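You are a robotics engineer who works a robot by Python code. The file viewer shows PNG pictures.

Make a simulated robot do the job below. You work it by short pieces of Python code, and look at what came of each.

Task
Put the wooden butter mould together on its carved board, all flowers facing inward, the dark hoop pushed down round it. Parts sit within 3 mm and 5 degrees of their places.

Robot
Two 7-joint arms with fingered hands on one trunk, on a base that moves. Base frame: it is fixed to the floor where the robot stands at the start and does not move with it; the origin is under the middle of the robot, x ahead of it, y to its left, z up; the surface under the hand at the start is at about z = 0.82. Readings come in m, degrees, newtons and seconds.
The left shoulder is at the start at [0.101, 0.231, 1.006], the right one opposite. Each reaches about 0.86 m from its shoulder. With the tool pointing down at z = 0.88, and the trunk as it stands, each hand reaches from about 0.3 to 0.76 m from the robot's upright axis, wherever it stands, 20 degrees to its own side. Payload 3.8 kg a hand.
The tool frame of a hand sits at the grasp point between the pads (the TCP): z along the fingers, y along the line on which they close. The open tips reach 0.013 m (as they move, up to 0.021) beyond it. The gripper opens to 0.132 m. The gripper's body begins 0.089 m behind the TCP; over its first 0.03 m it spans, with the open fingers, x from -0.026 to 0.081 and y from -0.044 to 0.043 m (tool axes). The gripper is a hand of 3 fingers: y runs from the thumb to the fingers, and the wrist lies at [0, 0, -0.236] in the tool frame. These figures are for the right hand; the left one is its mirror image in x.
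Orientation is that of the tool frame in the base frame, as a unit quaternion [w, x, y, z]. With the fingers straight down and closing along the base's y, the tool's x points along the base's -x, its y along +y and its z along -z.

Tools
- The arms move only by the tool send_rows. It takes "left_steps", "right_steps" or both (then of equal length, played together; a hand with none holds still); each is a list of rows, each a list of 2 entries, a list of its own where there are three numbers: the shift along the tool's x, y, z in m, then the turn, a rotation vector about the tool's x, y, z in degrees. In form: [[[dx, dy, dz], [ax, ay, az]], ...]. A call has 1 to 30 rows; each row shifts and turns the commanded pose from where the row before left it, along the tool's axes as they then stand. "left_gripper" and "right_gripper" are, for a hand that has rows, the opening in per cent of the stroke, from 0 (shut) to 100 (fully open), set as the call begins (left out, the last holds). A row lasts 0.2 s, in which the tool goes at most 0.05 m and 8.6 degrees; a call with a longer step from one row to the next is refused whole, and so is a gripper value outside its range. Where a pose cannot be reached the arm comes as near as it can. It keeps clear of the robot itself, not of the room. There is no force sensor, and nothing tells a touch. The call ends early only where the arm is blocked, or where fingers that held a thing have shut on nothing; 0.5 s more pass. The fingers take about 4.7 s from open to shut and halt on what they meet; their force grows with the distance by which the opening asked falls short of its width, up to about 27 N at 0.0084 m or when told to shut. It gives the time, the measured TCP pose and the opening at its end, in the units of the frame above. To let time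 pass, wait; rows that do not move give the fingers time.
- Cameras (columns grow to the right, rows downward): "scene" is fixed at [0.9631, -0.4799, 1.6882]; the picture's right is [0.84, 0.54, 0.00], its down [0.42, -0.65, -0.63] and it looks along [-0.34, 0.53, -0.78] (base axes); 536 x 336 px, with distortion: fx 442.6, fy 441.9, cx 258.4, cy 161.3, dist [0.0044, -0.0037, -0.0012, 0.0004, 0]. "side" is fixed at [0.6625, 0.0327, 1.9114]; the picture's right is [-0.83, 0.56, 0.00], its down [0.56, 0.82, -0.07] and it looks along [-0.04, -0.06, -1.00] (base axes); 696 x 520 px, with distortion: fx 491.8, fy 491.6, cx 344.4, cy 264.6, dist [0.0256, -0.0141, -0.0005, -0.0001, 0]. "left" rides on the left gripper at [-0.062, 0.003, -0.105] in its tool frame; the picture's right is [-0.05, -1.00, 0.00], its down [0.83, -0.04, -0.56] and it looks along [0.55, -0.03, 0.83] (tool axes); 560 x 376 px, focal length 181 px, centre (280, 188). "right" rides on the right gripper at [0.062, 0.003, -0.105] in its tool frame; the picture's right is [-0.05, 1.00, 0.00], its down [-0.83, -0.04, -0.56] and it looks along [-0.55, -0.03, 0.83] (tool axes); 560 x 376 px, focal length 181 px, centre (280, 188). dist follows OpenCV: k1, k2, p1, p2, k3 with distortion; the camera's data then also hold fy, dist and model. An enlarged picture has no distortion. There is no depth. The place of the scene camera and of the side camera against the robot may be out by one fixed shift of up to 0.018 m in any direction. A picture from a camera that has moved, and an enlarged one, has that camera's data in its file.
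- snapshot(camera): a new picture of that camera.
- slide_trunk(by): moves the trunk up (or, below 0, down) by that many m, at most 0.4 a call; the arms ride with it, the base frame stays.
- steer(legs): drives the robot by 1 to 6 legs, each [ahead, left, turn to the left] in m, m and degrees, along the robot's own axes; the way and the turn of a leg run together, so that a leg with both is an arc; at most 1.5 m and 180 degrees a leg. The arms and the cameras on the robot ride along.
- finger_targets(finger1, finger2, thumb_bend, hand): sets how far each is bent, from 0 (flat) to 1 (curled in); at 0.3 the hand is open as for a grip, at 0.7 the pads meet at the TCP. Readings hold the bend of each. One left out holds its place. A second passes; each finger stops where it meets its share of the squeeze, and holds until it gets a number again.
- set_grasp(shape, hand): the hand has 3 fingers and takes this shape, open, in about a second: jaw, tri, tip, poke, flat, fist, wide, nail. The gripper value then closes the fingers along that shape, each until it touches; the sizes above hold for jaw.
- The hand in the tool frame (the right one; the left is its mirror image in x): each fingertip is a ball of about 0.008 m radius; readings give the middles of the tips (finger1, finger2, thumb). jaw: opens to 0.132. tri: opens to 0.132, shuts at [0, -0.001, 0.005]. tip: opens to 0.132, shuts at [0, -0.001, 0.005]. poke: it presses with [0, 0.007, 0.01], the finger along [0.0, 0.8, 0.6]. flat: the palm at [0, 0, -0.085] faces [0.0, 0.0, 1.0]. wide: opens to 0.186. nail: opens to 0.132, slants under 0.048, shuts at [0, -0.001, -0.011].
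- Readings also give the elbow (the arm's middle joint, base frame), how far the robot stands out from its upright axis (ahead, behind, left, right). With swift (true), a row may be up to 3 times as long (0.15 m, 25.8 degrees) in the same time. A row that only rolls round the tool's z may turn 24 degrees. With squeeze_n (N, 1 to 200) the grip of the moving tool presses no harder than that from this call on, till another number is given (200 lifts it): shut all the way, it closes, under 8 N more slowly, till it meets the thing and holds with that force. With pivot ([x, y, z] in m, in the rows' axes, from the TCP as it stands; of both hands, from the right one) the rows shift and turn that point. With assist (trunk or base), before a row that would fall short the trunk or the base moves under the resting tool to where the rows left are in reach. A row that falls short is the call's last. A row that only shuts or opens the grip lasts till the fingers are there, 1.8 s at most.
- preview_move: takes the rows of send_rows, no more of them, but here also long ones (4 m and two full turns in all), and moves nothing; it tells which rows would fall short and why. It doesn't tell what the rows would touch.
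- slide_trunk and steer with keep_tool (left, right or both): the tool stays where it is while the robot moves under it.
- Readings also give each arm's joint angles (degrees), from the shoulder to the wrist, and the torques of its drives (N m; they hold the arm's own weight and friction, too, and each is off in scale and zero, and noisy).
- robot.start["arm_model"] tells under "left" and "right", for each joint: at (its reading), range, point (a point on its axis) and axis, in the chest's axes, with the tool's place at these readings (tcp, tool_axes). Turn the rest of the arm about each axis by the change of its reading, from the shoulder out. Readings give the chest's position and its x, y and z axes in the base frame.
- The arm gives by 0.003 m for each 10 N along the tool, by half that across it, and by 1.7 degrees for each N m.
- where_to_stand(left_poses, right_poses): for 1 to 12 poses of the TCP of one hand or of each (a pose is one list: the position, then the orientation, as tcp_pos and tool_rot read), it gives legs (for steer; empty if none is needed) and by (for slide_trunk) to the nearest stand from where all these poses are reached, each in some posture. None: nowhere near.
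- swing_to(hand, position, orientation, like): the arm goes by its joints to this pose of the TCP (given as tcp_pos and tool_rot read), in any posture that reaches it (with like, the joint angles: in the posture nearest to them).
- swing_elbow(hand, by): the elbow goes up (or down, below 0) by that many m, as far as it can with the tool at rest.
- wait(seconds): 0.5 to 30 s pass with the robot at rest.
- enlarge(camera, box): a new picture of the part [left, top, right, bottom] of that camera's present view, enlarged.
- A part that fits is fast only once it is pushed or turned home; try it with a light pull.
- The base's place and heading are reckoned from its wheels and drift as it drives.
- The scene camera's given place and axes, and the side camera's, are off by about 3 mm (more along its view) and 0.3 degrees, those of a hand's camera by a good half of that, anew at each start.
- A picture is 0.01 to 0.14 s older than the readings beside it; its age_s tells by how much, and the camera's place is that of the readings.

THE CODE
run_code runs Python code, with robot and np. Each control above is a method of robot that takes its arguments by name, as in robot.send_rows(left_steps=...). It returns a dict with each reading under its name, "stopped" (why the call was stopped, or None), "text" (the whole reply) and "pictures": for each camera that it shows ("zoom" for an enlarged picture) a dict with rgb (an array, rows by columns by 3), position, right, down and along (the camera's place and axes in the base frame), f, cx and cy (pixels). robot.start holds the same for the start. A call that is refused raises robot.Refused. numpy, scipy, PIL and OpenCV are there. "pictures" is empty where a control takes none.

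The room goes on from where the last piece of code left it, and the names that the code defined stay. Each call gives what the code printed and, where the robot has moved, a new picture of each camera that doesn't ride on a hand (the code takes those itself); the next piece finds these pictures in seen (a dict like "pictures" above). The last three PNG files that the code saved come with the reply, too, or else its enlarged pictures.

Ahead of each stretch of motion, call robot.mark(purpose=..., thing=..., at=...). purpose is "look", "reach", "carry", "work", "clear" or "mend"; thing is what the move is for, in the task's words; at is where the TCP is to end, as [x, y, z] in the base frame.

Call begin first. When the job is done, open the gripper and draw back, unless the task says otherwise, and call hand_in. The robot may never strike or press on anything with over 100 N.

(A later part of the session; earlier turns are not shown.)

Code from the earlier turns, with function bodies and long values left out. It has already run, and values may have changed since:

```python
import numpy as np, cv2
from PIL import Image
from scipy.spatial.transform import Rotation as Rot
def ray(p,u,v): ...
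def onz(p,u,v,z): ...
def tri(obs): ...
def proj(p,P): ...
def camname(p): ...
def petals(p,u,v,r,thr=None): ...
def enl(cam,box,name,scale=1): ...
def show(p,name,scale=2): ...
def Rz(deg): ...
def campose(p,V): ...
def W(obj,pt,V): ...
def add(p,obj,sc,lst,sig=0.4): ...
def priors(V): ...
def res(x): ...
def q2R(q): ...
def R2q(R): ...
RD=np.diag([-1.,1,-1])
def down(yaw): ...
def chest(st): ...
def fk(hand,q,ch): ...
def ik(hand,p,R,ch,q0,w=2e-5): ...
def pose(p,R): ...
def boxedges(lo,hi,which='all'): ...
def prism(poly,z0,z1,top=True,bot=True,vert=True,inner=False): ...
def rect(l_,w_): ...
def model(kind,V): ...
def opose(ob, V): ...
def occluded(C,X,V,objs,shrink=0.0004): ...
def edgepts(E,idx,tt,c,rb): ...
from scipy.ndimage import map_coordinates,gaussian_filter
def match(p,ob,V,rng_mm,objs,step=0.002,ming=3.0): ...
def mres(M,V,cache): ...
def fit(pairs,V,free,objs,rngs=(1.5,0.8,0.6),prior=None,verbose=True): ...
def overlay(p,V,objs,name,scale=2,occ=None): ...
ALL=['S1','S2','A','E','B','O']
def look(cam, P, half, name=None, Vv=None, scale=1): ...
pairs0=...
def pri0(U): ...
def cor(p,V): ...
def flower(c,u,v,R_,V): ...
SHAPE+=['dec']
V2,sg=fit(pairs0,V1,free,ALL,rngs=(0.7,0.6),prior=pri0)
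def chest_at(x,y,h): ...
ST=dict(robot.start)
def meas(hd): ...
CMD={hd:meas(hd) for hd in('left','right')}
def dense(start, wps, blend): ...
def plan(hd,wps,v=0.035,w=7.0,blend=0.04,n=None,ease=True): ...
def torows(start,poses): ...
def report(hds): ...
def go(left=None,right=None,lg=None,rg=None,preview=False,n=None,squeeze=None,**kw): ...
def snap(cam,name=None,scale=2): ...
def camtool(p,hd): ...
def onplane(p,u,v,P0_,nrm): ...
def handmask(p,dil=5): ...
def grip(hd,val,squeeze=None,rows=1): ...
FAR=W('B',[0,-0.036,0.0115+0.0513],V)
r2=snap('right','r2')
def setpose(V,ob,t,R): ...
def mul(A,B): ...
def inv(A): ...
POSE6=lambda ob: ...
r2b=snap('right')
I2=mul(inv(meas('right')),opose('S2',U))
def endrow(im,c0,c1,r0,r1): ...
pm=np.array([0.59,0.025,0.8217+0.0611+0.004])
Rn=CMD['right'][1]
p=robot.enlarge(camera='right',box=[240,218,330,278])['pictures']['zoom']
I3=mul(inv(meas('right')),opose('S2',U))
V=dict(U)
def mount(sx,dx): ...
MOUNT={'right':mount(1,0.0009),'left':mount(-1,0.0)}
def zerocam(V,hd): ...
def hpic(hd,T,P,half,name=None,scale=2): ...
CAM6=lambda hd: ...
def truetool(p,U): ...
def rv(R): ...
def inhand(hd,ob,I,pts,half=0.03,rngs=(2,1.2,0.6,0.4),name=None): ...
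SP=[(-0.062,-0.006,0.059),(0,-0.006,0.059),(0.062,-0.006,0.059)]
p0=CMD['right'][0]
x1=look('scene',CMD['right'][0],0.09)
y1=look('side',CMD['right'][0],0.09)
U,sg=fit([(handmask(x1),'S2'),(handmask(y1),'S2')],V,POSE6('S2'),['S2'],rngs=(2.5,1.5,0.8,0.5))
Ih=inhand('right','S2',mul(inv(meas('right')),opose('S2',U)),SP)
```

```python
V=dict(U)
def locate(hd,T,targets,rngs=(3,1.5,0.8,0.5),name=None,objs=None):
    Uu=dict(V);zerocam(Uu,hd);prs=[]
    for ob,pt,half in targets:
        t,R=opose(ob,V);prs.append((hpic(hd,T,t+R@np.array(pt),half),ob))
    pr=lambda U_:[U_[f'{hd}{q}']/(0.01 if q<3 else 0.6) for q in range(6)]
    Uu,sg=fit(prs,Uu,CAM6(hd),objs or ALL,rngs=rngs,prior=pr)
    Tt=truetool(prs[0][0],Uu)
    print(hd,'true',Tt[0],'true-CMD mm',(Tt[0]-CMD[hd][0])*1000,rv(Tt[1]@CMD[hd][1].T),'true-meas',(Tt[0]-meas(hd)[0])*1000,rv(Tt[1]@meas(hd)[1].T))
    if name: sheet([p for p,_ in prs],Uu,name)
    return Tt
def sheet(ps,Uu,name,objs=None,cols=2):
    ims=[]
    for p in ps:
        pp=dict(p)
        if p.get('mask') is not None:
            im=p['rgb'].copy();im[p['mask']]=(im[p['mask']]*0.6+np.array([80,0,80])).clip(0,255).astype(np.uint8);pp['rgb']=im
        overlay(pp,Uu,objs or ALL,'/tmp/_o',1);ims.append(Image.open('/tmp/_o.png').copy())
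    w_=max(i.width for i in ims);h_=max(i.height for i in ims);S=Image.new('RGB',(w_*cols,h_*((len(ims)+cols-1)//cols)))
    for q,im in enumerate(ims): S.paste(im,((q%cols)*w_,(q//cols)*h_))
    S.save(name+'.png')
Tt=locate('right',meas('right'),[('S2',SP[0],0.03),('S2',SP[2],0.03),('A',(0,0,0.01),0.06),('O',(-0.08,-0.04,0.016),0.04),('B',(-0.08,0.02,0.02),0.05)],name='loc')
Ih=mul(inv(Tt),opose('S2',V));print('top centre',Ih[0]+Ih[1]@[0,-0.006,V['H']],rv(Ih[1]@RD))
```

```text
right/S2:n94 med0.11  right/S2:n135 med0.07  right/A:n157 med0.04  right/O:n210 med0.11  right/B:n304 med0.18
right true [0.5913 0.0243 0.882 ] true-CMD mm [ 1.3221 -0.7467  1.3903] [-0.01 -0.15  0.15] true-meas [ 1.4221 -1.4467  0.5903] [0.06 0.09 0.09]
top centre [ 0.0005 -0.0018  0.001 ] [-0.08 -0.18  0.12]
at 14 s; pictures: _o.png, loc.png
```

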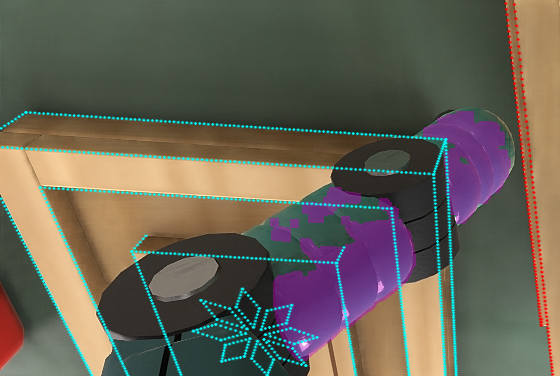

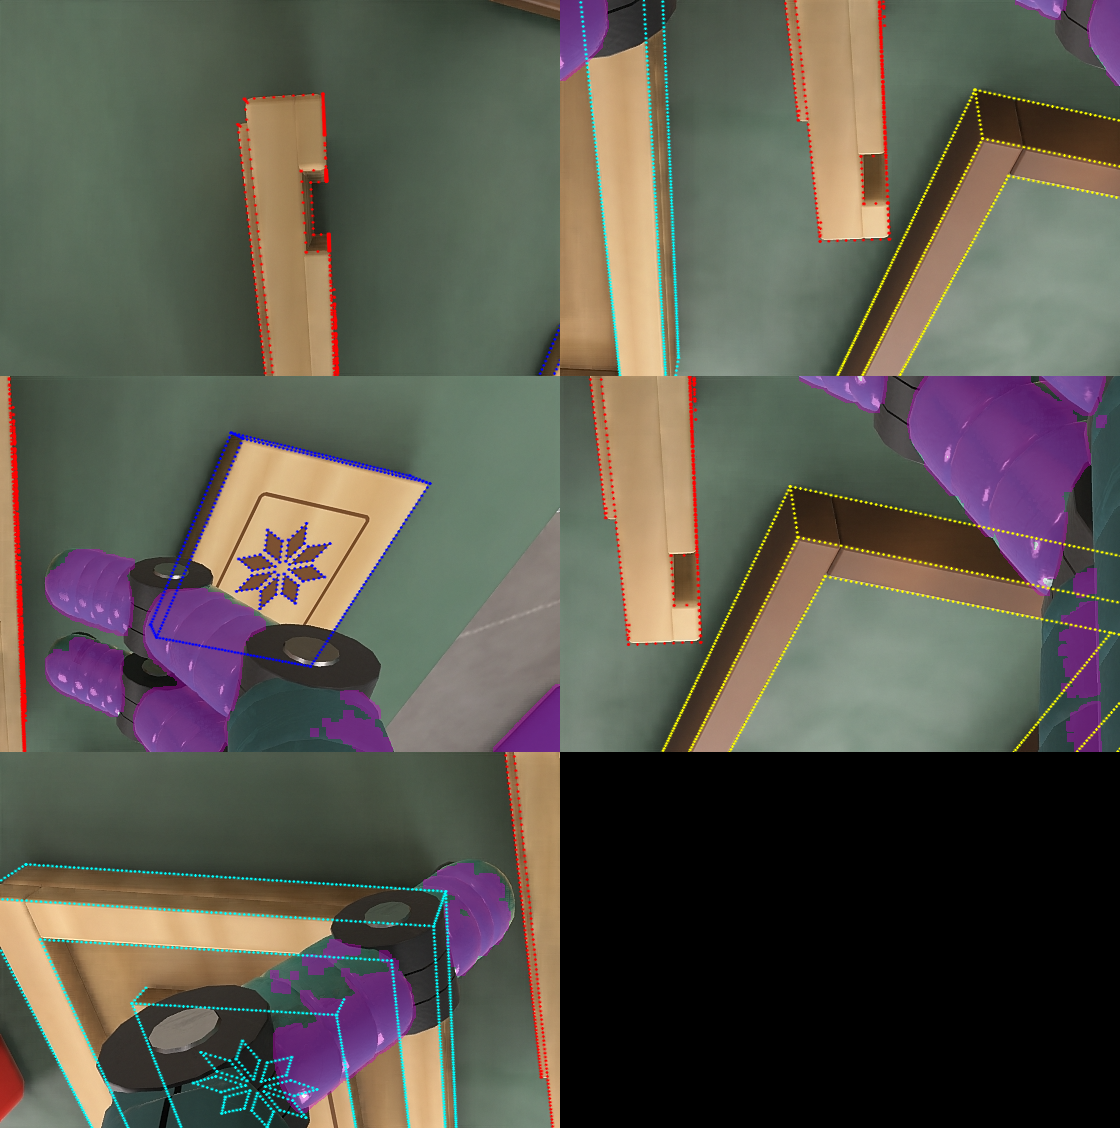

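```python
_match0=match
def match(p,ob,V,rng_mm,objs,**kw):
    M=_match0(p,ob,V,rng_mm,objs,**kw)
    if M is None or not len(M['idx']): return M
    cs=[]
    for s in(-2.5,2.5):
        PP=M['uv']+s*M['nr'];cs.append(np.stack([map_coordinates(p['sm'][:,:,ch],[PP[:,1],PP[:,0]],order=1,mode='nearest') for ch in range(3)],-1))
    wood=[(c_[:,0]>c_[:,2]*1.12+3)&(c_[:,0]>c_[:,1]*(0.99 if p['cam']=='left' else 1.05)) for c_ in cs]
    ok=wood[0]|wood[1]
    return {k_:(v[ok] if isinstance(v,np.ndarray) else v) for k_,v in M.items()}
p0=CMD['right'][0]
go(right=[(p0+Rn@np.array([0.0005,-0.0013,0.012]),Rn)],v=0.01)
grip('right',0,15)
za=robot.enlarge(camera='right',box=[220,130,360,278])['pictures']['zoom'];show(za,'za',1)
robot.mark(purpose='carry',thing='long side of the butter mould',at=[float(x) for x in FAR])
p0=CMD['right'][0]
go(right=[(p0+[0,0,0.03],Rn)],v=0.008)
zb=robot.enlarge(camera='right',box=[220,130,360,278])['pictures']['zoom'];show(zb,'zb',1)
```

```text
right t 15.5 pos [0.5913 0.0245 0.8703] err mm [-0.0118 -0.0319  1.7   ] rot err [-0.08 -0.24  0.06] w 0.0224
   q [133.6, 31.9, -77.9, 62.7, 100.6, -95.8, -120.8] elbow [0.4232, -0.2161, 1.0684] tq [18.46, 5.79, 5.18, 0.26, 0.13, 0.18, -0.01]
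   tips [[0.0117, 0.0194, 0.0054], [-0.0113, 0.0186, 0.005], [-0.0003, -0.0202, 0.0045]] chest [0.0568, 0.0002, 0.9915]
right t 16.7 pos [0.5914 0.0244 0.8699] err mm [ 0.0882 -0.1319  1.3   ] rot err [-0.08 -0.24  0.06] w 0.0087
   q [133.6, 31.9, -77.9, 62.7, 100.6, -95.8, -120.8] elbow [0.4232, -0.2161, 1.0684] tq [18.91, 5.1, 5.48, -0.12, 0.21, 0.12, -0.01]
   tips [[0.0121, 0.0119, 0.005], [-0.0123, 0.0119, 0.0044], [-0.0003, -0.0128, 0.0042]] chest [0.0569, 0.0002, 0.9915]
right t 18.4 pos [0.5906 0.0253 0.8997] err mm [-0.7118  0.7681  1.1   ] rot err [-0.08 -0.24  0.06] w 0.0087
   q [136.0, 31.5, -76.4, 60.0, 101.4, -98.9, -121.9] elbow [0.4148, -0.213, 1.0814] tq [19.29, 5.19, 5.25, -0.35, 0.15, 0.01, -0.06]
   tips [[0.0121, 0.0119, 0.005], [-0.0123, 0.0119, 0.0044], [-0.0003, -0.0128, 0.0042]] chest [0.0569, 0.0002, 0.9915]
at 18 s; pictures: scene, side, za.png, zb.png
```

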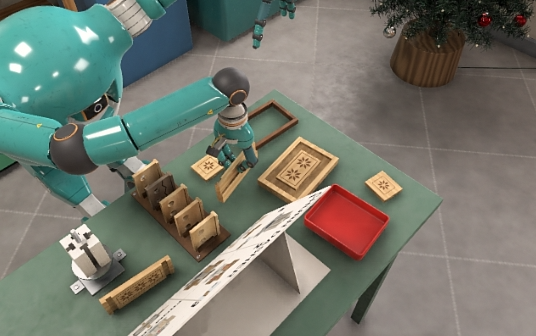

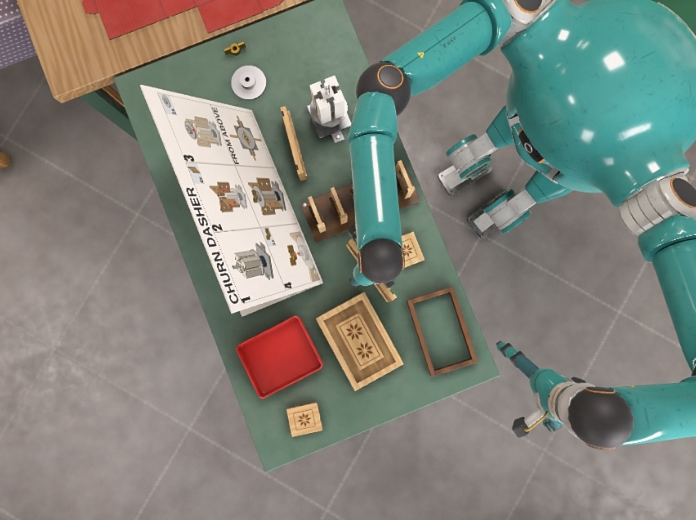

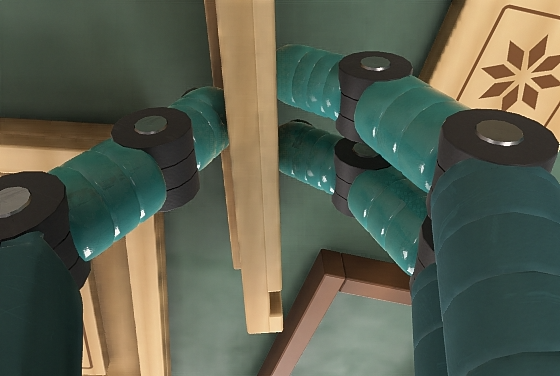

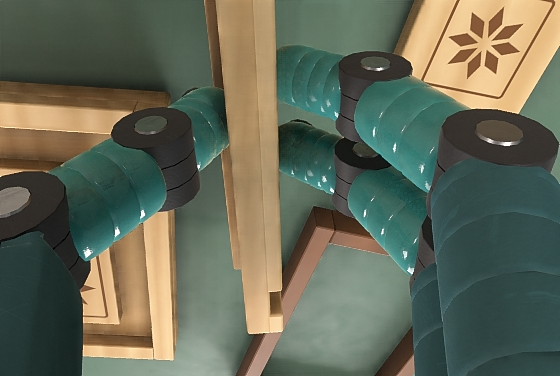

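```python
r=robot.steer(legs=[[0.188,0.122,-7]],keep_tool='right');ST.update(r);print(r['text'])
for hd in CMD: CMD[hd]=meas(hd)
```

```text
time: 23.5
left_tcp_pos: [0.7207, 0.3848, 1.0465]
left_tool_rot: [0.0, 0.062, 0.998, 0.0]
left_width: 0.132
left_shape: jaw
left_bend: [0.3, 0.3, 0.3]
left_fingertips: [[-0.0119, 0.075, 0.0052], [0.0116, 0.0744, 0.0048], [0.0008, -0.0751, 0.0038]]
left_joint angles: [153.4, 87.3, -86.9, 87.0, -65.8, 115.0, -53.7]
left_joint torques: [15.39, -2.21, 4.78, -0.84, -0.04, 0.0, -0.07]
left_elbow: [0.5086, 0.5512, 1.1469]
right_tcp_pos: [0.5848, 0.0231, 0.9]
right_tool_rot: [-0.001, 0.714, -0.701, 0.001]
right_width: 0.0087
right_shape: jaw
right_bend: [0.68, 0.68, 0.68]
right_fingertips: [[0.0121, 0.0119, 0.005], [-0.0123, 0.0119, 0.0044], [-0.0003, -0.0128, 0.0042]]
right_joint angles: [135.5, 53.6, -71.4, 115.4, 111.2, -94.1, -94.7]
right_joint torques: [13.81, 3.6, 5.52, -1.43, 0.13, 0.21, -0.06]
right_elbow: [0.5382, -0.2695, 1.1052]
trunk travel left (down, up): [-0.29, 0.192]
robot x, y, heading: [0.1887, 0.1129, -7.0]
stands out: [0.58, 0.292, 0.545, 0.392]
chest position: [0.2459, 0.1029, 0.9923]
chest axes: [[0.8309, -0.1055, -0.5463], [0.126, 0.992, 0.0], [0.542, -0.0689, 0.8376]]
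at 24 s; pictures: scene, side
```

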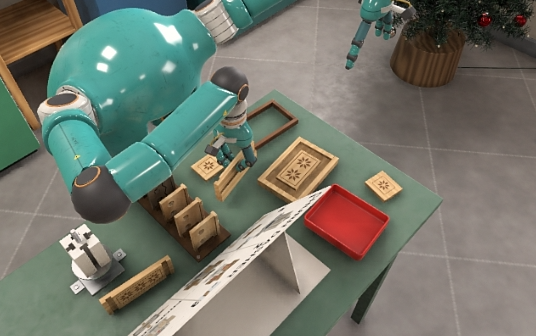

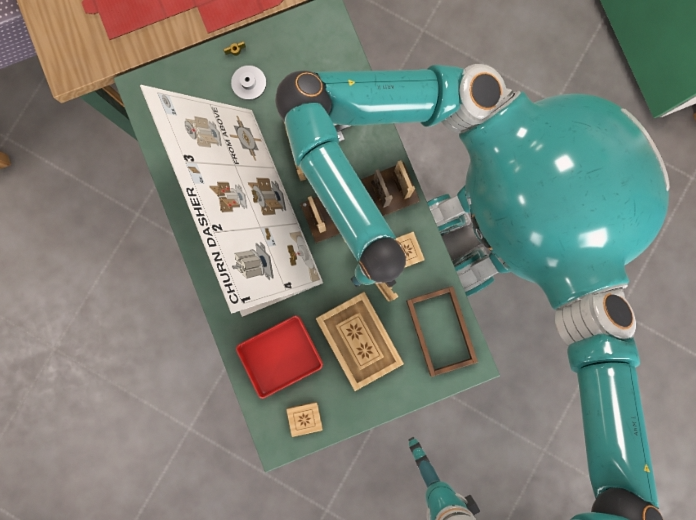

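```python
T0=meas('right')
Ig=(np.array([0,0.0055,0.0483]),RD)
setpose(V,'S2',*mul(T0,Ig))
x1=look('scene',T0[0]-[0,0,0.02],0.09);y1=look('side',T0[0],0.09)
overlay(x1,V,['S2'],'x1')
p=hpic('right',T0,None,0);overlay(p,V,ALL,'r1')
p=hpic('left',meas('left'),None,0);overlay(p,V,ALL,'l1')
```

```text
at 24 s; pictures: x1.png, r1.png, l1.png
```

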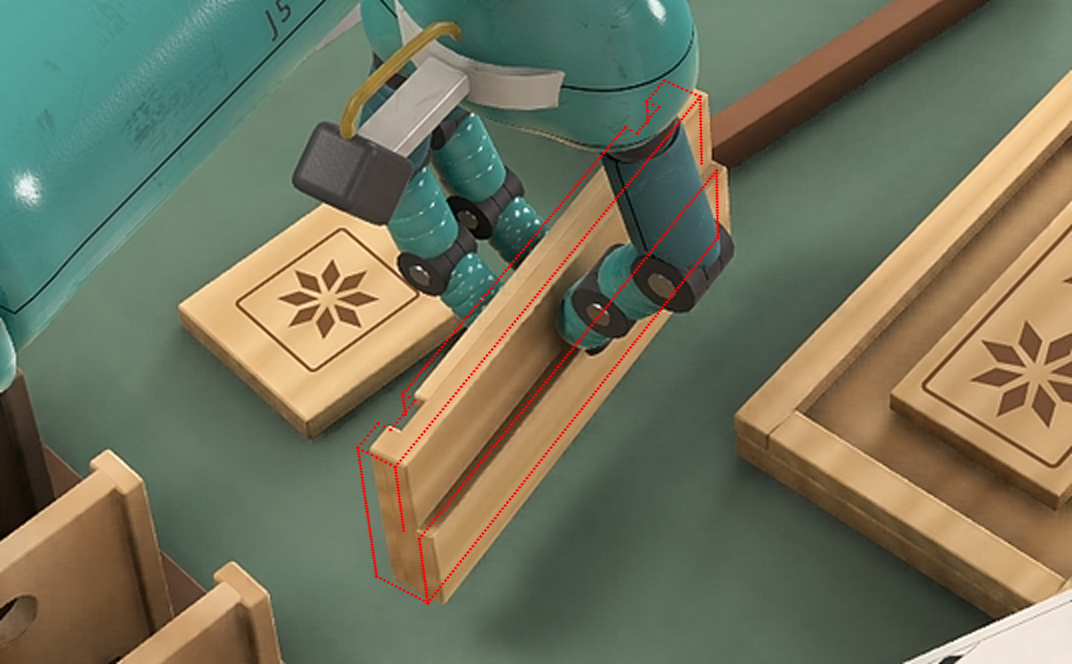

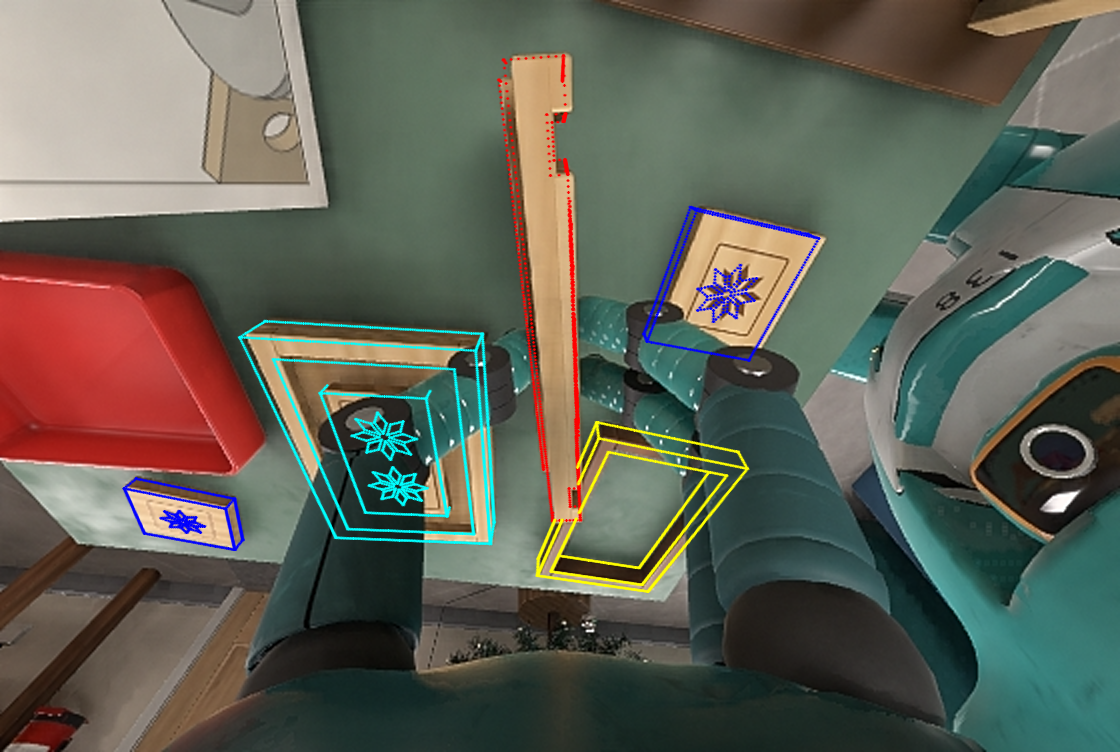

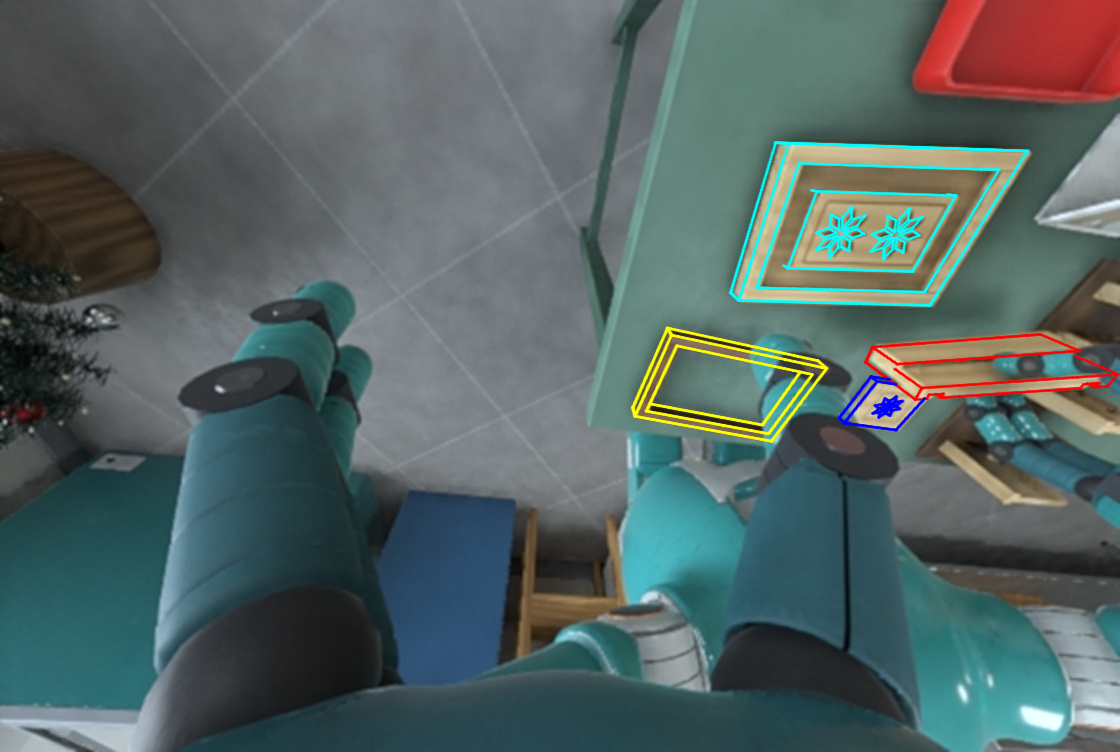

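```python
OFF={'right':np.array([0.003,0.001,0.0]),'left':np.array([0.001,0.001,0.0])}
def guess(hd): return meas(hd)[0]+OFF[hd],meas(hd)[1]
def survey(views,freeobj,rngs=(2.5,1.5,0.8,0.5),name='sv',psig=(0.01,4),TG=None):
    # views: (cam,obj,point,half,[objs to fit]); freeobj: {obj:'xyzabc'}
    Uu=dict(V);prs=[];ps=[];hds=[hd for hd in('left','right') if any(v[0]==hd for v in views)]
    for hd in hds: zerocam(Uu,hd)
    for v in views:
        cam,ob,pt,half=v[:4];t,R=opose(ob,V);P=t+R@np.array(pt)
        p=hpic(cam,(TG or {}).get(cam) or guess(cam),P,half) if cam in hds else handmask(look(cam,P,half),2)
        ps.append(p);prs+=[(p,o) for o in(v[4] if len(v)>4 else [ob])]
    fr=[q for hd in hds for q in CAM6(hd)]+[ob+q for ob,s in freeobj.items() for q in s]
    for q in fr: Uu.setdefault(q,0.)
    U0=dict(Uu)
    pr=lambda U_:[U_[f'{hd}{q}']/(0.004 if q<3 else 0.4) for hd in hds for q in range(6)]+[(U_[ob+q]-U0[ob+q])/(psig[0] if q in'xyz' else psig[1]) for ob,s in freeobj.items() for q in s]
    Uu,sg=fit(prs,Uu,fr,ALL,rngs=rngs,prior=pr)
    TT={}
    for hd in hds:
        TT[hd]=Tt=truetool([p for p in ps if p['cam']==hd][0],Uu)
        print(hd,'true',Tt[0],'true-CMD',np.round((Tt[0]-CMD[hd][0])*1000,2),rv(Tt[1]@CMD[hd][1].T),'true-meas',np.round((Tt[0]-meas(hd)[0])*1000,2),rv(Tt[1]@meas(hd)[1].T))
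    for ob,s in freeobj.items(): print(ob,' '.join(f"{q}={Uu[ob+q]:.4f}±{sg[ob+q]:.4f}(d{Uu[ob+q]-U0[ob+q]:+.4f})" for q in s))
    if name: sheet(ps,Uu,name)
    return Uu,TT
def sheet(ps,Uu,name,objs=None,cols=2):
    import os
    ims=[]
    for p in ps:
        overlay(p,Uu,objs or ALL,name,1);im=Image.open(name+'.png').copy();im.thumbnail((600,446));ims.append(im)
    w_=max(i.width for i in ims);h_=max(i.height for i in ims);S=Image.new('RGB',(w_*cols,h_*((len(ims)+cols-1)//cols)))
    for q,im in enumerate(ims): S.paste(im,((q%cols)*w_,(q//cols)*h_))
    S.save(name+'.png')
Ig=(np.array([0,0.0065,0.0483]),RD)
setpose(V,'S2',*mul(guess('right'),Ig))
U,TT=survey([('scene','S2',(0,0,0.03),0.08),('side','S2',(0.05,0,0.03),0.06),('right','S2',SP[0],0.03),('right','S2',SP[2],0.04,['S2','O','B']),('right','A',(0,0,0.01),0.06),('right','B',(-0.06,0,0.02),0.06),('left','B',(0,0,0.02),0.1),('left','S2',(0,0,0.03),0.1)],{'S2':'xyzabc'})
I=mul(inv(TT['right']),opose('S2',U));print('top centre',I[0]+I[1]@[0,-0.006,V['H']],rv(I[1]@RD))
```

```text
scene/S2:n293 med0.12  side/S2:n66 med0.06  right/S2:n73 med0.05  right/S2:n92 med0.06  right/O:n486 med0.12  right/B:n247 med0.10  right/A:n159 med0.07  right/B:n409 med0.11  left/B:n928 med0.14  left/S2:n296 med0.14
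left true [0.7213 0.3878 1.0438] true-CMD [ 0.64  3.01 -2.71] [-0.21  0.08  0.02] true-meas [ 0.64  3.01 -2.71] [-0.21  0.08  0.02]
right true [0.5886 0.0244 0.9001] true-CMD [3.81 1.29 0.14] [-0.15  0.03  0.39] true-meas [3.81 1.29 0.14] [-0.15  0.03  0.39]
S2 x=0.5840±0.0000(d+0.0025) y=0.0240±0.0001(d+0.0000) z=0.0309±0.0001(d+0.0010) a=91.2970±0.0279(d+0.2442) b=0.1281±0.0721(d+0.1267) c=-2.0346±0.0572(d-1.8726)
top centre [ 0.0004  0.0007 -0.0119] [ 1.91 -0.23  0.15]
at 24 s; pictures: sv.png
```

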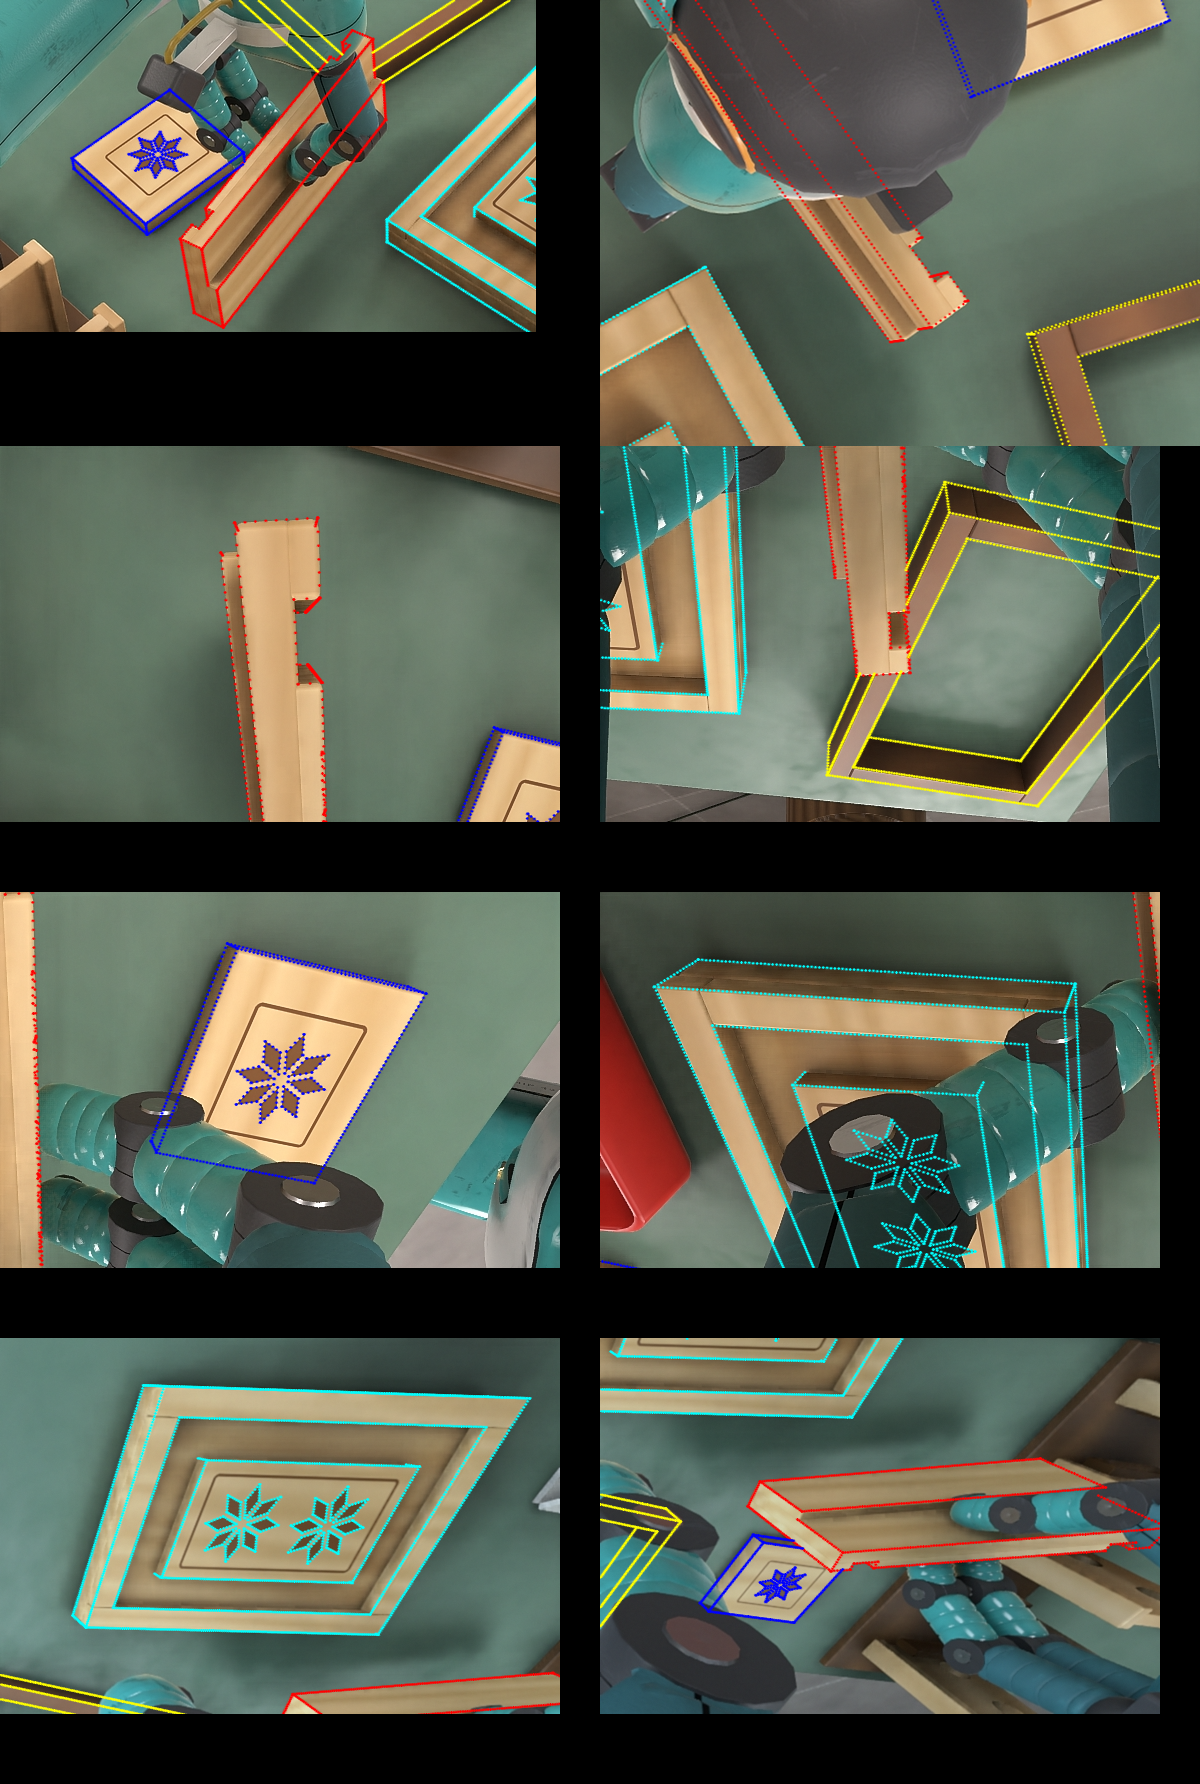

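```python
def accept(U,TT):
    V.update(U)
    for hd in TT: OFF[hd]=TT[hd][0]-meas(hd)[0];ERR[hd]=(TT[hd][0]-CMD[hd][0],TT[hd][1]@CMD[hd][1].T)
    zerocam(V,'left');zerocam(V,'right')
ERR={}
accept(U,TT)
def tocmd(hd,T): return T[0]-ERR[hd][0],ERR[hd][1].T@T[1]
def expect(hd): return CMD[hd][0]+ERR[hd][0],ERR[hd][1]@CMD[hd][1]
def onboard(p,R=np.eye(3)): return mul(opose('B',V),(np.array(p,float),R))
def relB(ob,Uu=None):
    Uu=Uu or V;return mul(inv(opose('B',Uu)),opose(ob,Uu))
hov=tocmd('right',mul(onboard([0,-0.030,0.0235]),inv(I)))
go(right=[(hov[0]+[-0.01,-0.008,0.016],hov[1]),hov],v=0.03,blend=0.015)
setpose(V,'S2',*mul(expect('right'),I))
def sviews(ob):
    return [('scene',ob,(0,0,0.02),0.09,[ob,'B']),('side','B',(0.05,0,0.03),0.065,[ob,'B']),('side','B',(-0.05,0,0.03),0.065,[ob,'B']),('right',ob,SP[0],0.045,[ob,'B']),('right',ob,SP[2],0.045,[ob,'B']),('right','B',(0,0,0.02),0.09,[ob,'B']),('left',ob,(0,0,0.03),0.1,[ob,'B']),('left','O',(0,0,0.02),0.1,['O'])]
U,TT=survey(sviews('S2'),{'S2':'xyzabc'})
def srep(ob,U,y0):
    t,R=relB(ob,U);print('rel',np.round(t*1000,2),rv(R if y0<0 else R@Rz(180)))
    for s in(-1,1): print('  end',np.round((t+R@[s*0.075,0,0])*1000,2))
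srep('S2',U,-0.03)
I=mul(inv(TT['right']),opose('S2',U));print('top centre',I[0]+I[1]@[0,-0.006,V['H']],rv(I[1]@RD))
```

```text
right t 25.6 pos [0.7291 0.1315 0.892 ] err mm [-0.6881  1.2676 -0.3623] rot err [-0.03 -0.11  0.04] w 0.0087
   q [137.5, 25.4, -76.3, 64.1, 104.6, -97.9, -111.5] elbow [0.5748, -0.1176, 1.0843] tq [18.35, 6.74, 5.41, -0.11, 0.14, 0.19, -0.01]
   tips [[0.0121, 0.0119, 0.005], [-0.0123, 0.0119, 0.0044], [-0.0003, -0.0128, 0.0042]] chest [0.2461, 0.103, 0.9926]
scene/S2:n271 med0.13  scene/B:n635 med0.14  side/S2:n9 med0.14  side/B:n231 med0.13  side/B:n201 med0.07  right/S2:n89 med0.06  right/B:n317 med0.07  right/S2:n99 med0.06  right/B:n46 med0.08  right/S2:n182 med0.12  right/B:n297 med0.09  left/S2:n315 med0.23  left/B:n686 med0.17  left/O:n506 med0.13
left true [0.7213 0.387  1.0444] true-CMD [ 0.65  2.18 -2.12] [ 0.01  0.04 -0.01] true-meas [ 0.35  2.08 -2.02] [ 0.01  0.04 -0.01]
right true [0.7327 0.1323 0.8935] true-CMD [2.89 2.1  1.12] [-0.13  0.04  0.5 ] true-meas [3.58 0.83 1.48] [-0.1   0.15  0.46]
S2 x=0.7263±0.0000(d-0.0009) y=0.1318±0.0002(d-0.0000) z=0.0254±0.0001(d+0.0019) a=84.4596±0.0283(d+0.0986) b=-0.3442±0.1239(d-0.3442) c=-0.1563±0.0624(d-0.1563)
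rel [ -0.09 -29.1   25.42] [-0.19  0.33  0.1 ]
  end [-75.09 -29.23  25.85]
  end [ 74.91 -28.97  24.99]
top centre [ 0.0008  0.0009 -0.0128] [2.11 0.12 0.16]
at 26 s; pictures: scene, side, sv.png
```

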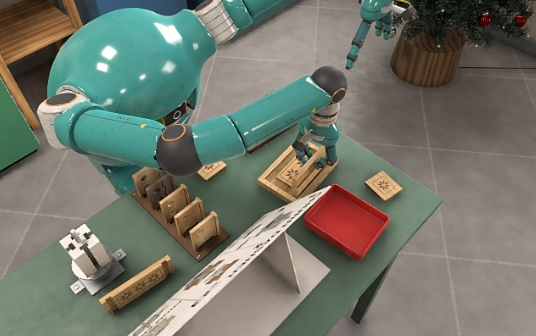

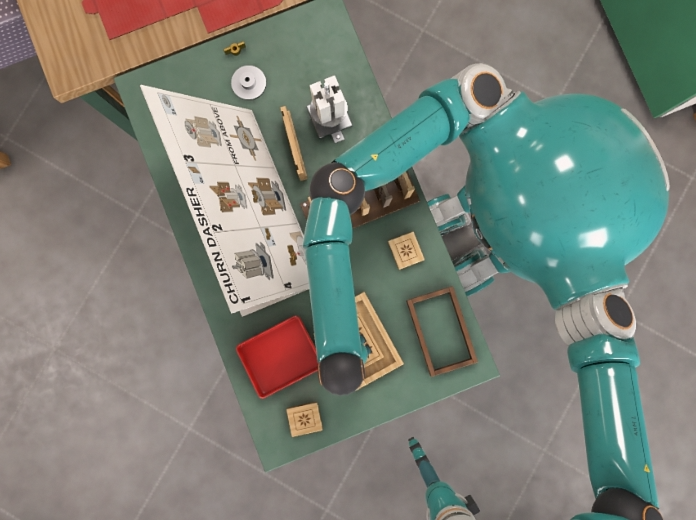

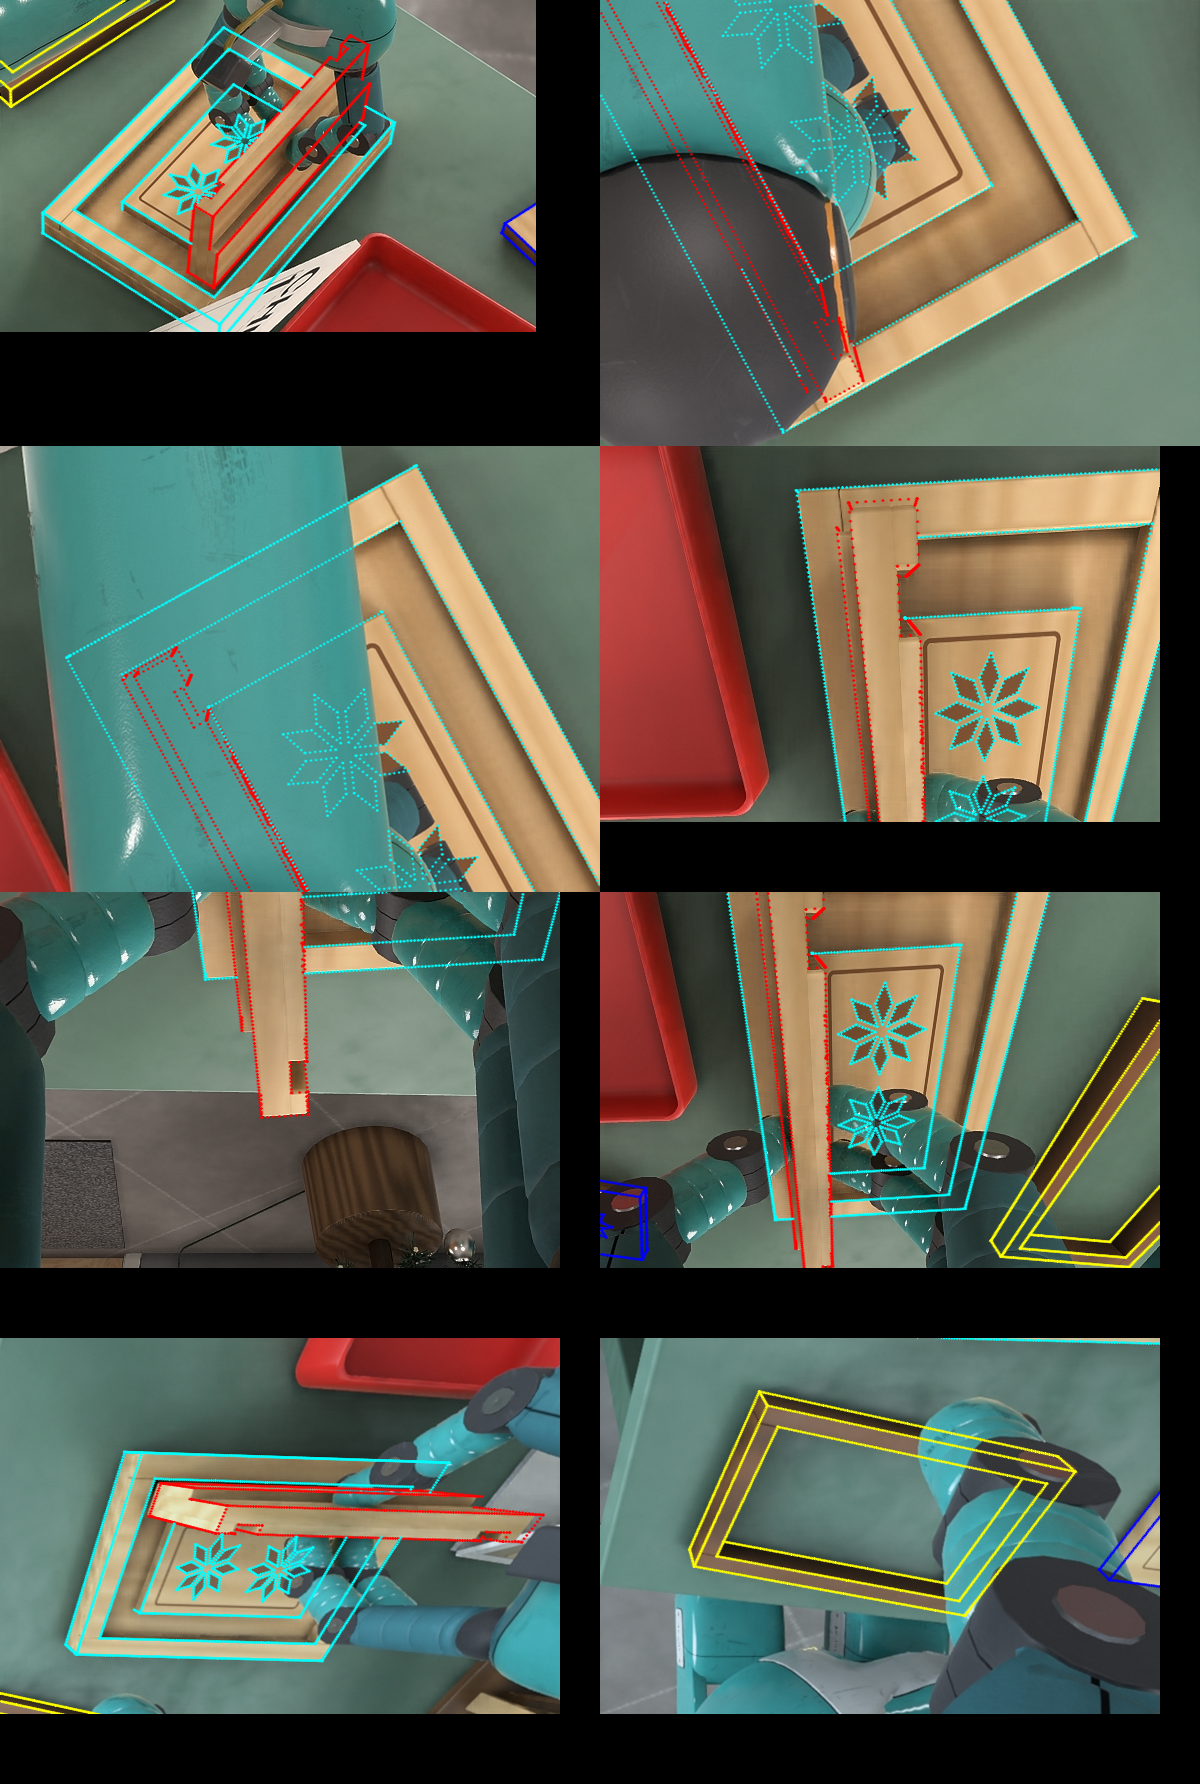

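```python
Iprev=(np.array([0.0004,0.0007,-0.0119]),Rot.from_rotvec(np.radians([1.91,-0.23,0.15])).as_matrix()@RD);Iprev=(Iprev[0]-Iprev[1]@[0,-0.006,V['H']],Iprev[1])
accept(U,TT)
setpose(V,'S2',*mul(TT['right'],Iprev))
vs=[('scene','S2',(0,0,0.02),0.09,['S2','B']),('scene','S2',(-0.07,0,0.02),0.04,['S2','B']),('right','S2',SP[0],0.03,['S2','B']),('right','S2',SP[2],0.03,['S2','B']),('right','B',(0,0,0.02),0.11,['S2','B','O']),('left','S2',(0,0,0.03),0.1,['S2','B']),('left','S2',(0.07,0,0.02),0.04,['S2','B']),('left','O',(0,0,0.02),0.1,['O'])]
U,TT=survey(vs,{'S2':'xyzabc'},rngs=(1,0.6,0.4),TG=TT)
srep('S2',U,-0.03)
I=mul(inv(TT['right']),opose('S2',U));print('top centre',I[0]+I[1]@[0,-0.006,V['H']],rv(I[1]@RD))
```

```text
scene/S2:n274 med0.13  scene/B:n630 med0.14  scene/S2:n150 med0.12  scene/B:n303 med0.13  right/S2:n61 med0.04  right/B:n201 med0.06  right/S2:n69 med0.03  right/B:n26 med0.05  right/S2:n216 med0.12  right/B:n344 med0.12  right/O:n378 med0.00  left/S2:n316 med0.24  left/B:n685 med0.16  left/S2:n134 med0.11  left/B:n301 med0.12  left/O:n506 med0.13
left true [0.7213 0.3868 1.0447] true-CMD [ 0.6   1.96 -1.76] [ 0.08  0.   -0.02] true-meas [ 0.3   1.86 -1.66] [ 0.08  0.   -0.02]
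right true [0.7327 0.1323 0.8935] true-CMD [2.87 2.08 1.19] [-0.12  0.03  0.49] true-meas [3.56 0.81 1.55] [-0.09  0.15  0.45]
S2 x=0.7263±0.0000(d-0.0000) y=0.1318±0.0001(d-0.0008) z=0.0255±0.0001(d+0.0010) a=84.4545±0.0236(d-0.0134) b=-0.3029±0.0965(d-0.3278) c=-0.1626±0.0461(d-0.1732)
rel [ -0.11 -29.1   25.5 ] [-0.19  0.29  0.09]
  end [-75.1  -29.23  25.87]
  end [ 74.89 -28.98  25.12]
top centre [ 0.0009  0.0009 -0.0129] [2.11 0.09 0.16]
at 26 s; pictures: sv.png
```

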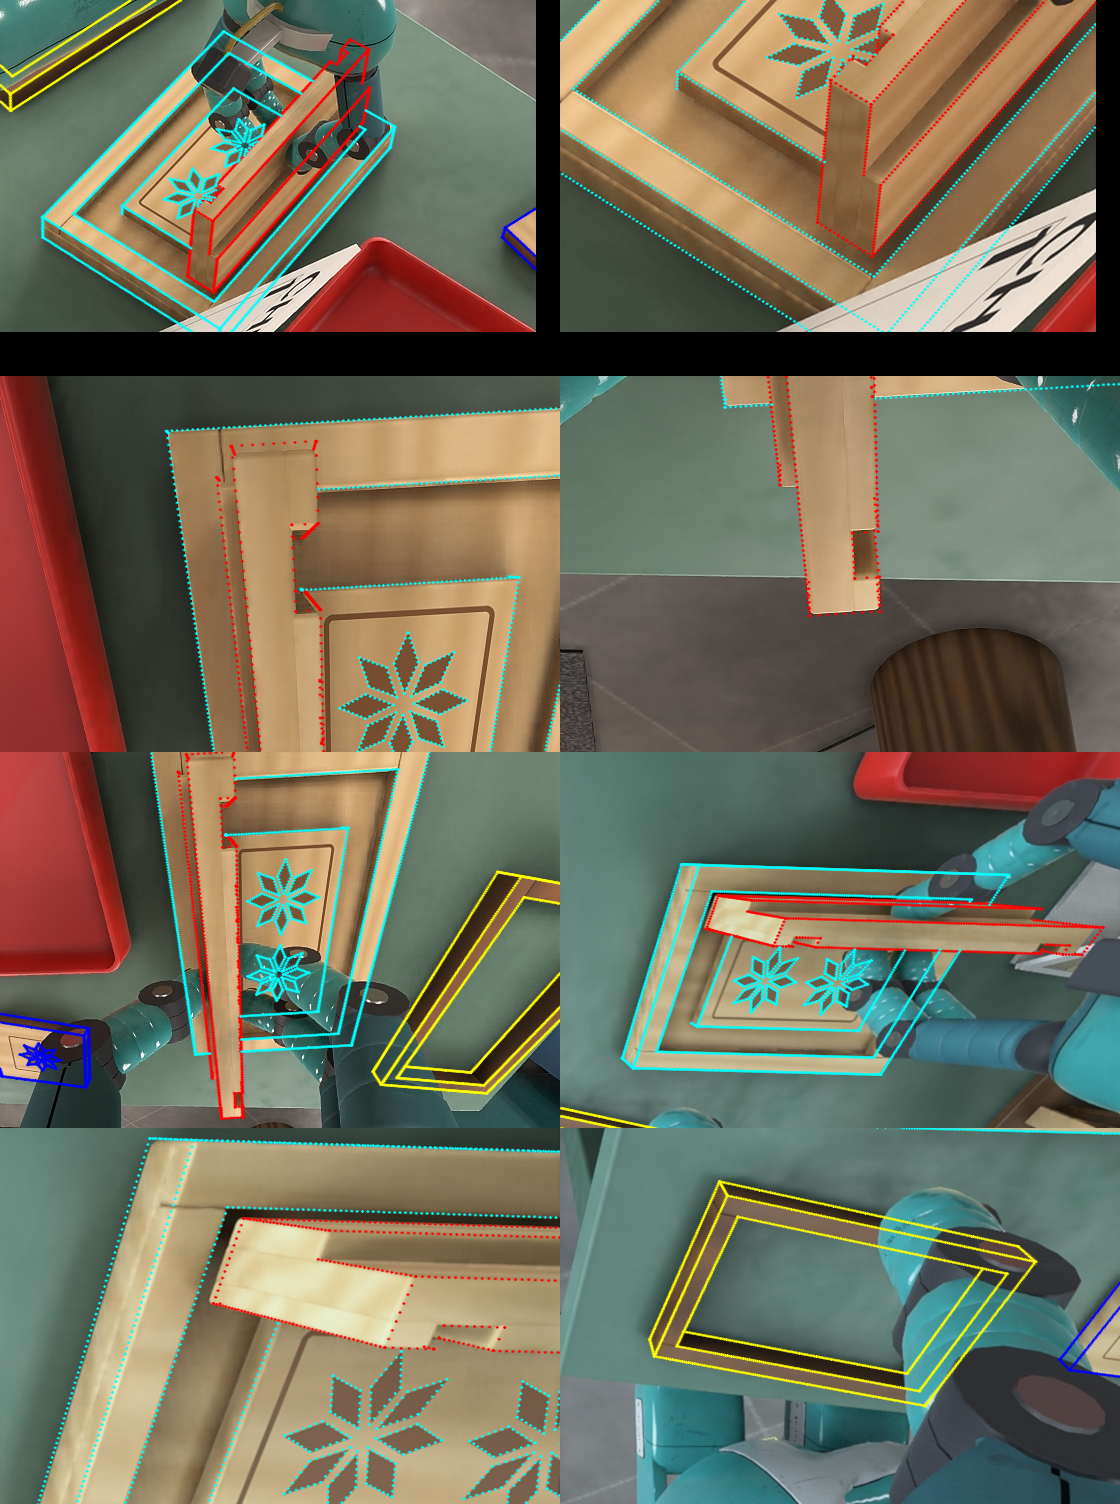

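```python
NOM=dict(L=.15,H=.06,T=.012,T2=.017,Hl=.03,gd=.004,g1=.0544,g2=.0656,BH=.02,PH=.02,OH=.016,ET=.01,EL=.0668,EW=.06,Bl=.1512,Bw=.0952,PL=.1088,PW=.0588,Ol=.1512,Ow=.0852,OL=.1712,OW=.1052,BL=.176,BW=.12,Bf=.012,fs=.03,bs=.023,fz=.033,dec=0.0002)
Vs={}
for rb in(0.0008,0.0012):
    Vn=dict(V2);Vn.update(NOM);Vn['rb']=rb;Vn['zt']-=0.0005;V0=dict(Vn)
    def pri1(U): return priors(U)+[(U[s]-V0[s])/(0.05 if s in('p0','p1','pw') else 0.0003 if s in NOM else 0.001) for s in SHAPE]
    free=[q for q in Vn if q not in('Bf','rb')]
    Vn,sg=fit(pairs0,Vn,free,ALL,rngs=(1.0,0.6,0.5),prior=pri1)
    for k_ in free: print(f'{k_}={Vn[k_]:.5f}',end='; ')
    print();Vs[rb]=Vn
```

```text
side/B:n814 med0.12  scene/B:n860 med0.15  right/B:n691 med0.15  side/O:n724 med0.11  scene/O:n760 med0.14  left/O:n667 med0.13  side/S1:n483 med0.09  scene/S1:n481 med0.01  side/S2:n499 med0.07  scene/S2:n389 med0.10  right/S2:n479 med0.13  side/A:n212 med0.06  scene/A:n221 med0.08  right/A:n220 med0.08  left/A:n186 med0.07  side/E:n218 med0.05  scene/E:n221 med0.08  right/E:n178 med0.18  side/B:n430 med0.05  side/B:n388 med0.06  scene/B:n538 med0.09  side/O:n415 med0.06  scene/O:n476 med0.09  side/O:n405 med0.05  scene/O:n436 med0.09  side/S1:n241 med0.06  scene/S1:n343 med0.08  side/S1:n240 med0.11  scene/S1:n335 med0.08  side/S2:n330 med0.06  scene/S2:n299 med0.08  side/S2:n340 med0.06  scene/S2:n320 med0.09
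zt=0.82092; L=0.14985; H=0.05957; T=0.01202; T2=0.01694; Hl=0.03023; gd=0.00398; g1=0.05440; g2=0.06555; fs=0.02999; fz=0.03309; S1x=0.58156; S1y=-0.30222; S1a=-109.30674; S2x=0.46113; S2y=-0.20936; S2a=4.61911; Bx=0.69777; By=0.13486; Ba=84.35040; BL=0.17604; BW=0.11999; BH=0.01960; Bl=0.15123; Bw=0.09511; PL=0.10908; PW=0.05935; PH=0.01949; bs=0.02302; Ox=0.53824; Oy=0.21832; Oa=72.92577; OL=0.17115; OW=0.10534; Ol=0.15122; Ow=0.08520; OH=0.01570; Ax=0.50129; Ay=0.03062; Aa=76.62282; Ex=0.89040; Ey=0.20657; Ea=-22.47029; EL=0.06701; EW=0.05999; ET=0.00950; side0=0.00082; side1=0.00127; side2=0.00293; side3=0.02614; side4=-0.09876; side5=0.00934; scene0=-0.00051; scene1=0.00043; scene2=-0.00537; scene3=-0.23011; scene4=-0.07788; scene5=0.18852; left0=0.00097; left1=0.00025; left2=0.00044; left3=0.00646; left4=-0.12696; left5=-0.02214; right0=0.00092; right1=0.00012; right2=0.00026; right3=0.17194; right4=-0.01584; right5=-0.15935; sh0=0.00862; sh1=0.00725; sh2=-0.00078; RP=0.01508; RS=0.01512; RB=0.01949; p0=0.16261; p1=0.60181; pw=0.18201; du=-0.34923; dv=-0.35941; dec=0.00047; 
side/B:n817 med0.12  scene/B:n863 med0.15  right/B:n694 med0.16  side/O:n706 med0.11  scene/O:n760 med0.14  left/O:n667 med0.13  side/S1:n473 med0.10  scene/S1:n481 med0.01  side/S2:n499 med0.08  scene/S2:n390 med0.11  right/S2:n479 med0.13  side/A:n215 med0.06  scene/A:n224 med0.08  right/A:n223 med0.08  left/A:n189 med0.07  side/E:n221 med0.10  scene/E:n224 med0.08  right/E:n181 med0.19  side/B:n409 med0.06  side/B:n389 med0.10  scene/B:n539 med0.09  side/O:n416 med0.06  scene/O:n476 med0.09  side/O:n405 med0.06  scene/O:n435 med0.09  side/S1:n229 med0.05  scene/S1:n343 med0.08  side/S1:n221 med0.11  scene/S1:n335 med0.08  side/S2:n328 med0.06  scene/S2:n299 med0.08  side/S2:n339 med0.06  scene/S2:n321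 med0.09
zt=0.82077; L=0.14990; H=0.05976; T=0.01220; T2=0.01701; Hl=0.03015; gd=0.00398; g1=0.05444; g2=0.06543; fs=0.02998; fz=0.03312; S1x=0.58161; S1y=-0.30187; S1a=-109.29672; S2x=0.46119; S2y=-0.20896; S2a=4.61730; Bx=0.69772; By=0.13499; Ba=84.34710; BL=0.17606; BW=0.12002; BH=0.01986; Bl=0.15112; Bw=0.09487; PL=0.10920; PW=0.05939; PH=0.01973; bs=0.02301; Ox=0.53826; Oy=0.21841; Oa=72.92527; OL=0.17125; OW=0.10548; Ol=0.15110; Ow=0.08502; OH=0.01591; Ax=0.50133; Ay=0.03080; Aa=76.62382; Ex=0.89027; Ey=0.20666; Ea=-22.48151; EL=0.06710; EW=0.06007; ET=0.00978; side0=0.00053; side1=0.00108; side2=0.00322; side3=-0.00988; side4=-0.07012; side5=0.00917; scene0=-0.00047; scene1=0.00014; scene2=-0.00467; scene3=-0.22310; scene4=-0.06162; scene5=0.19059; left0=0.00107; left1=0.00035; left2=0.00031; left3=0.01085; left4=-0.15928; left5=-0.04815; right0=0.00103; right1=0.00011; right2=0.00050; right3=0.18090; right4=-0.00213; right5=-0.15090; sh0=0.00852; sh1=0.00688; sh2=-0.00100; RP=0.01508; RS=0.01512; RB=0.01948; p0=0.16257; p1=0.60164; pw=0.18177; du=-0.37220; dv=-0.37722; dec=0.00035;
at 26 s; pictures: none, as the robot has not moved
```

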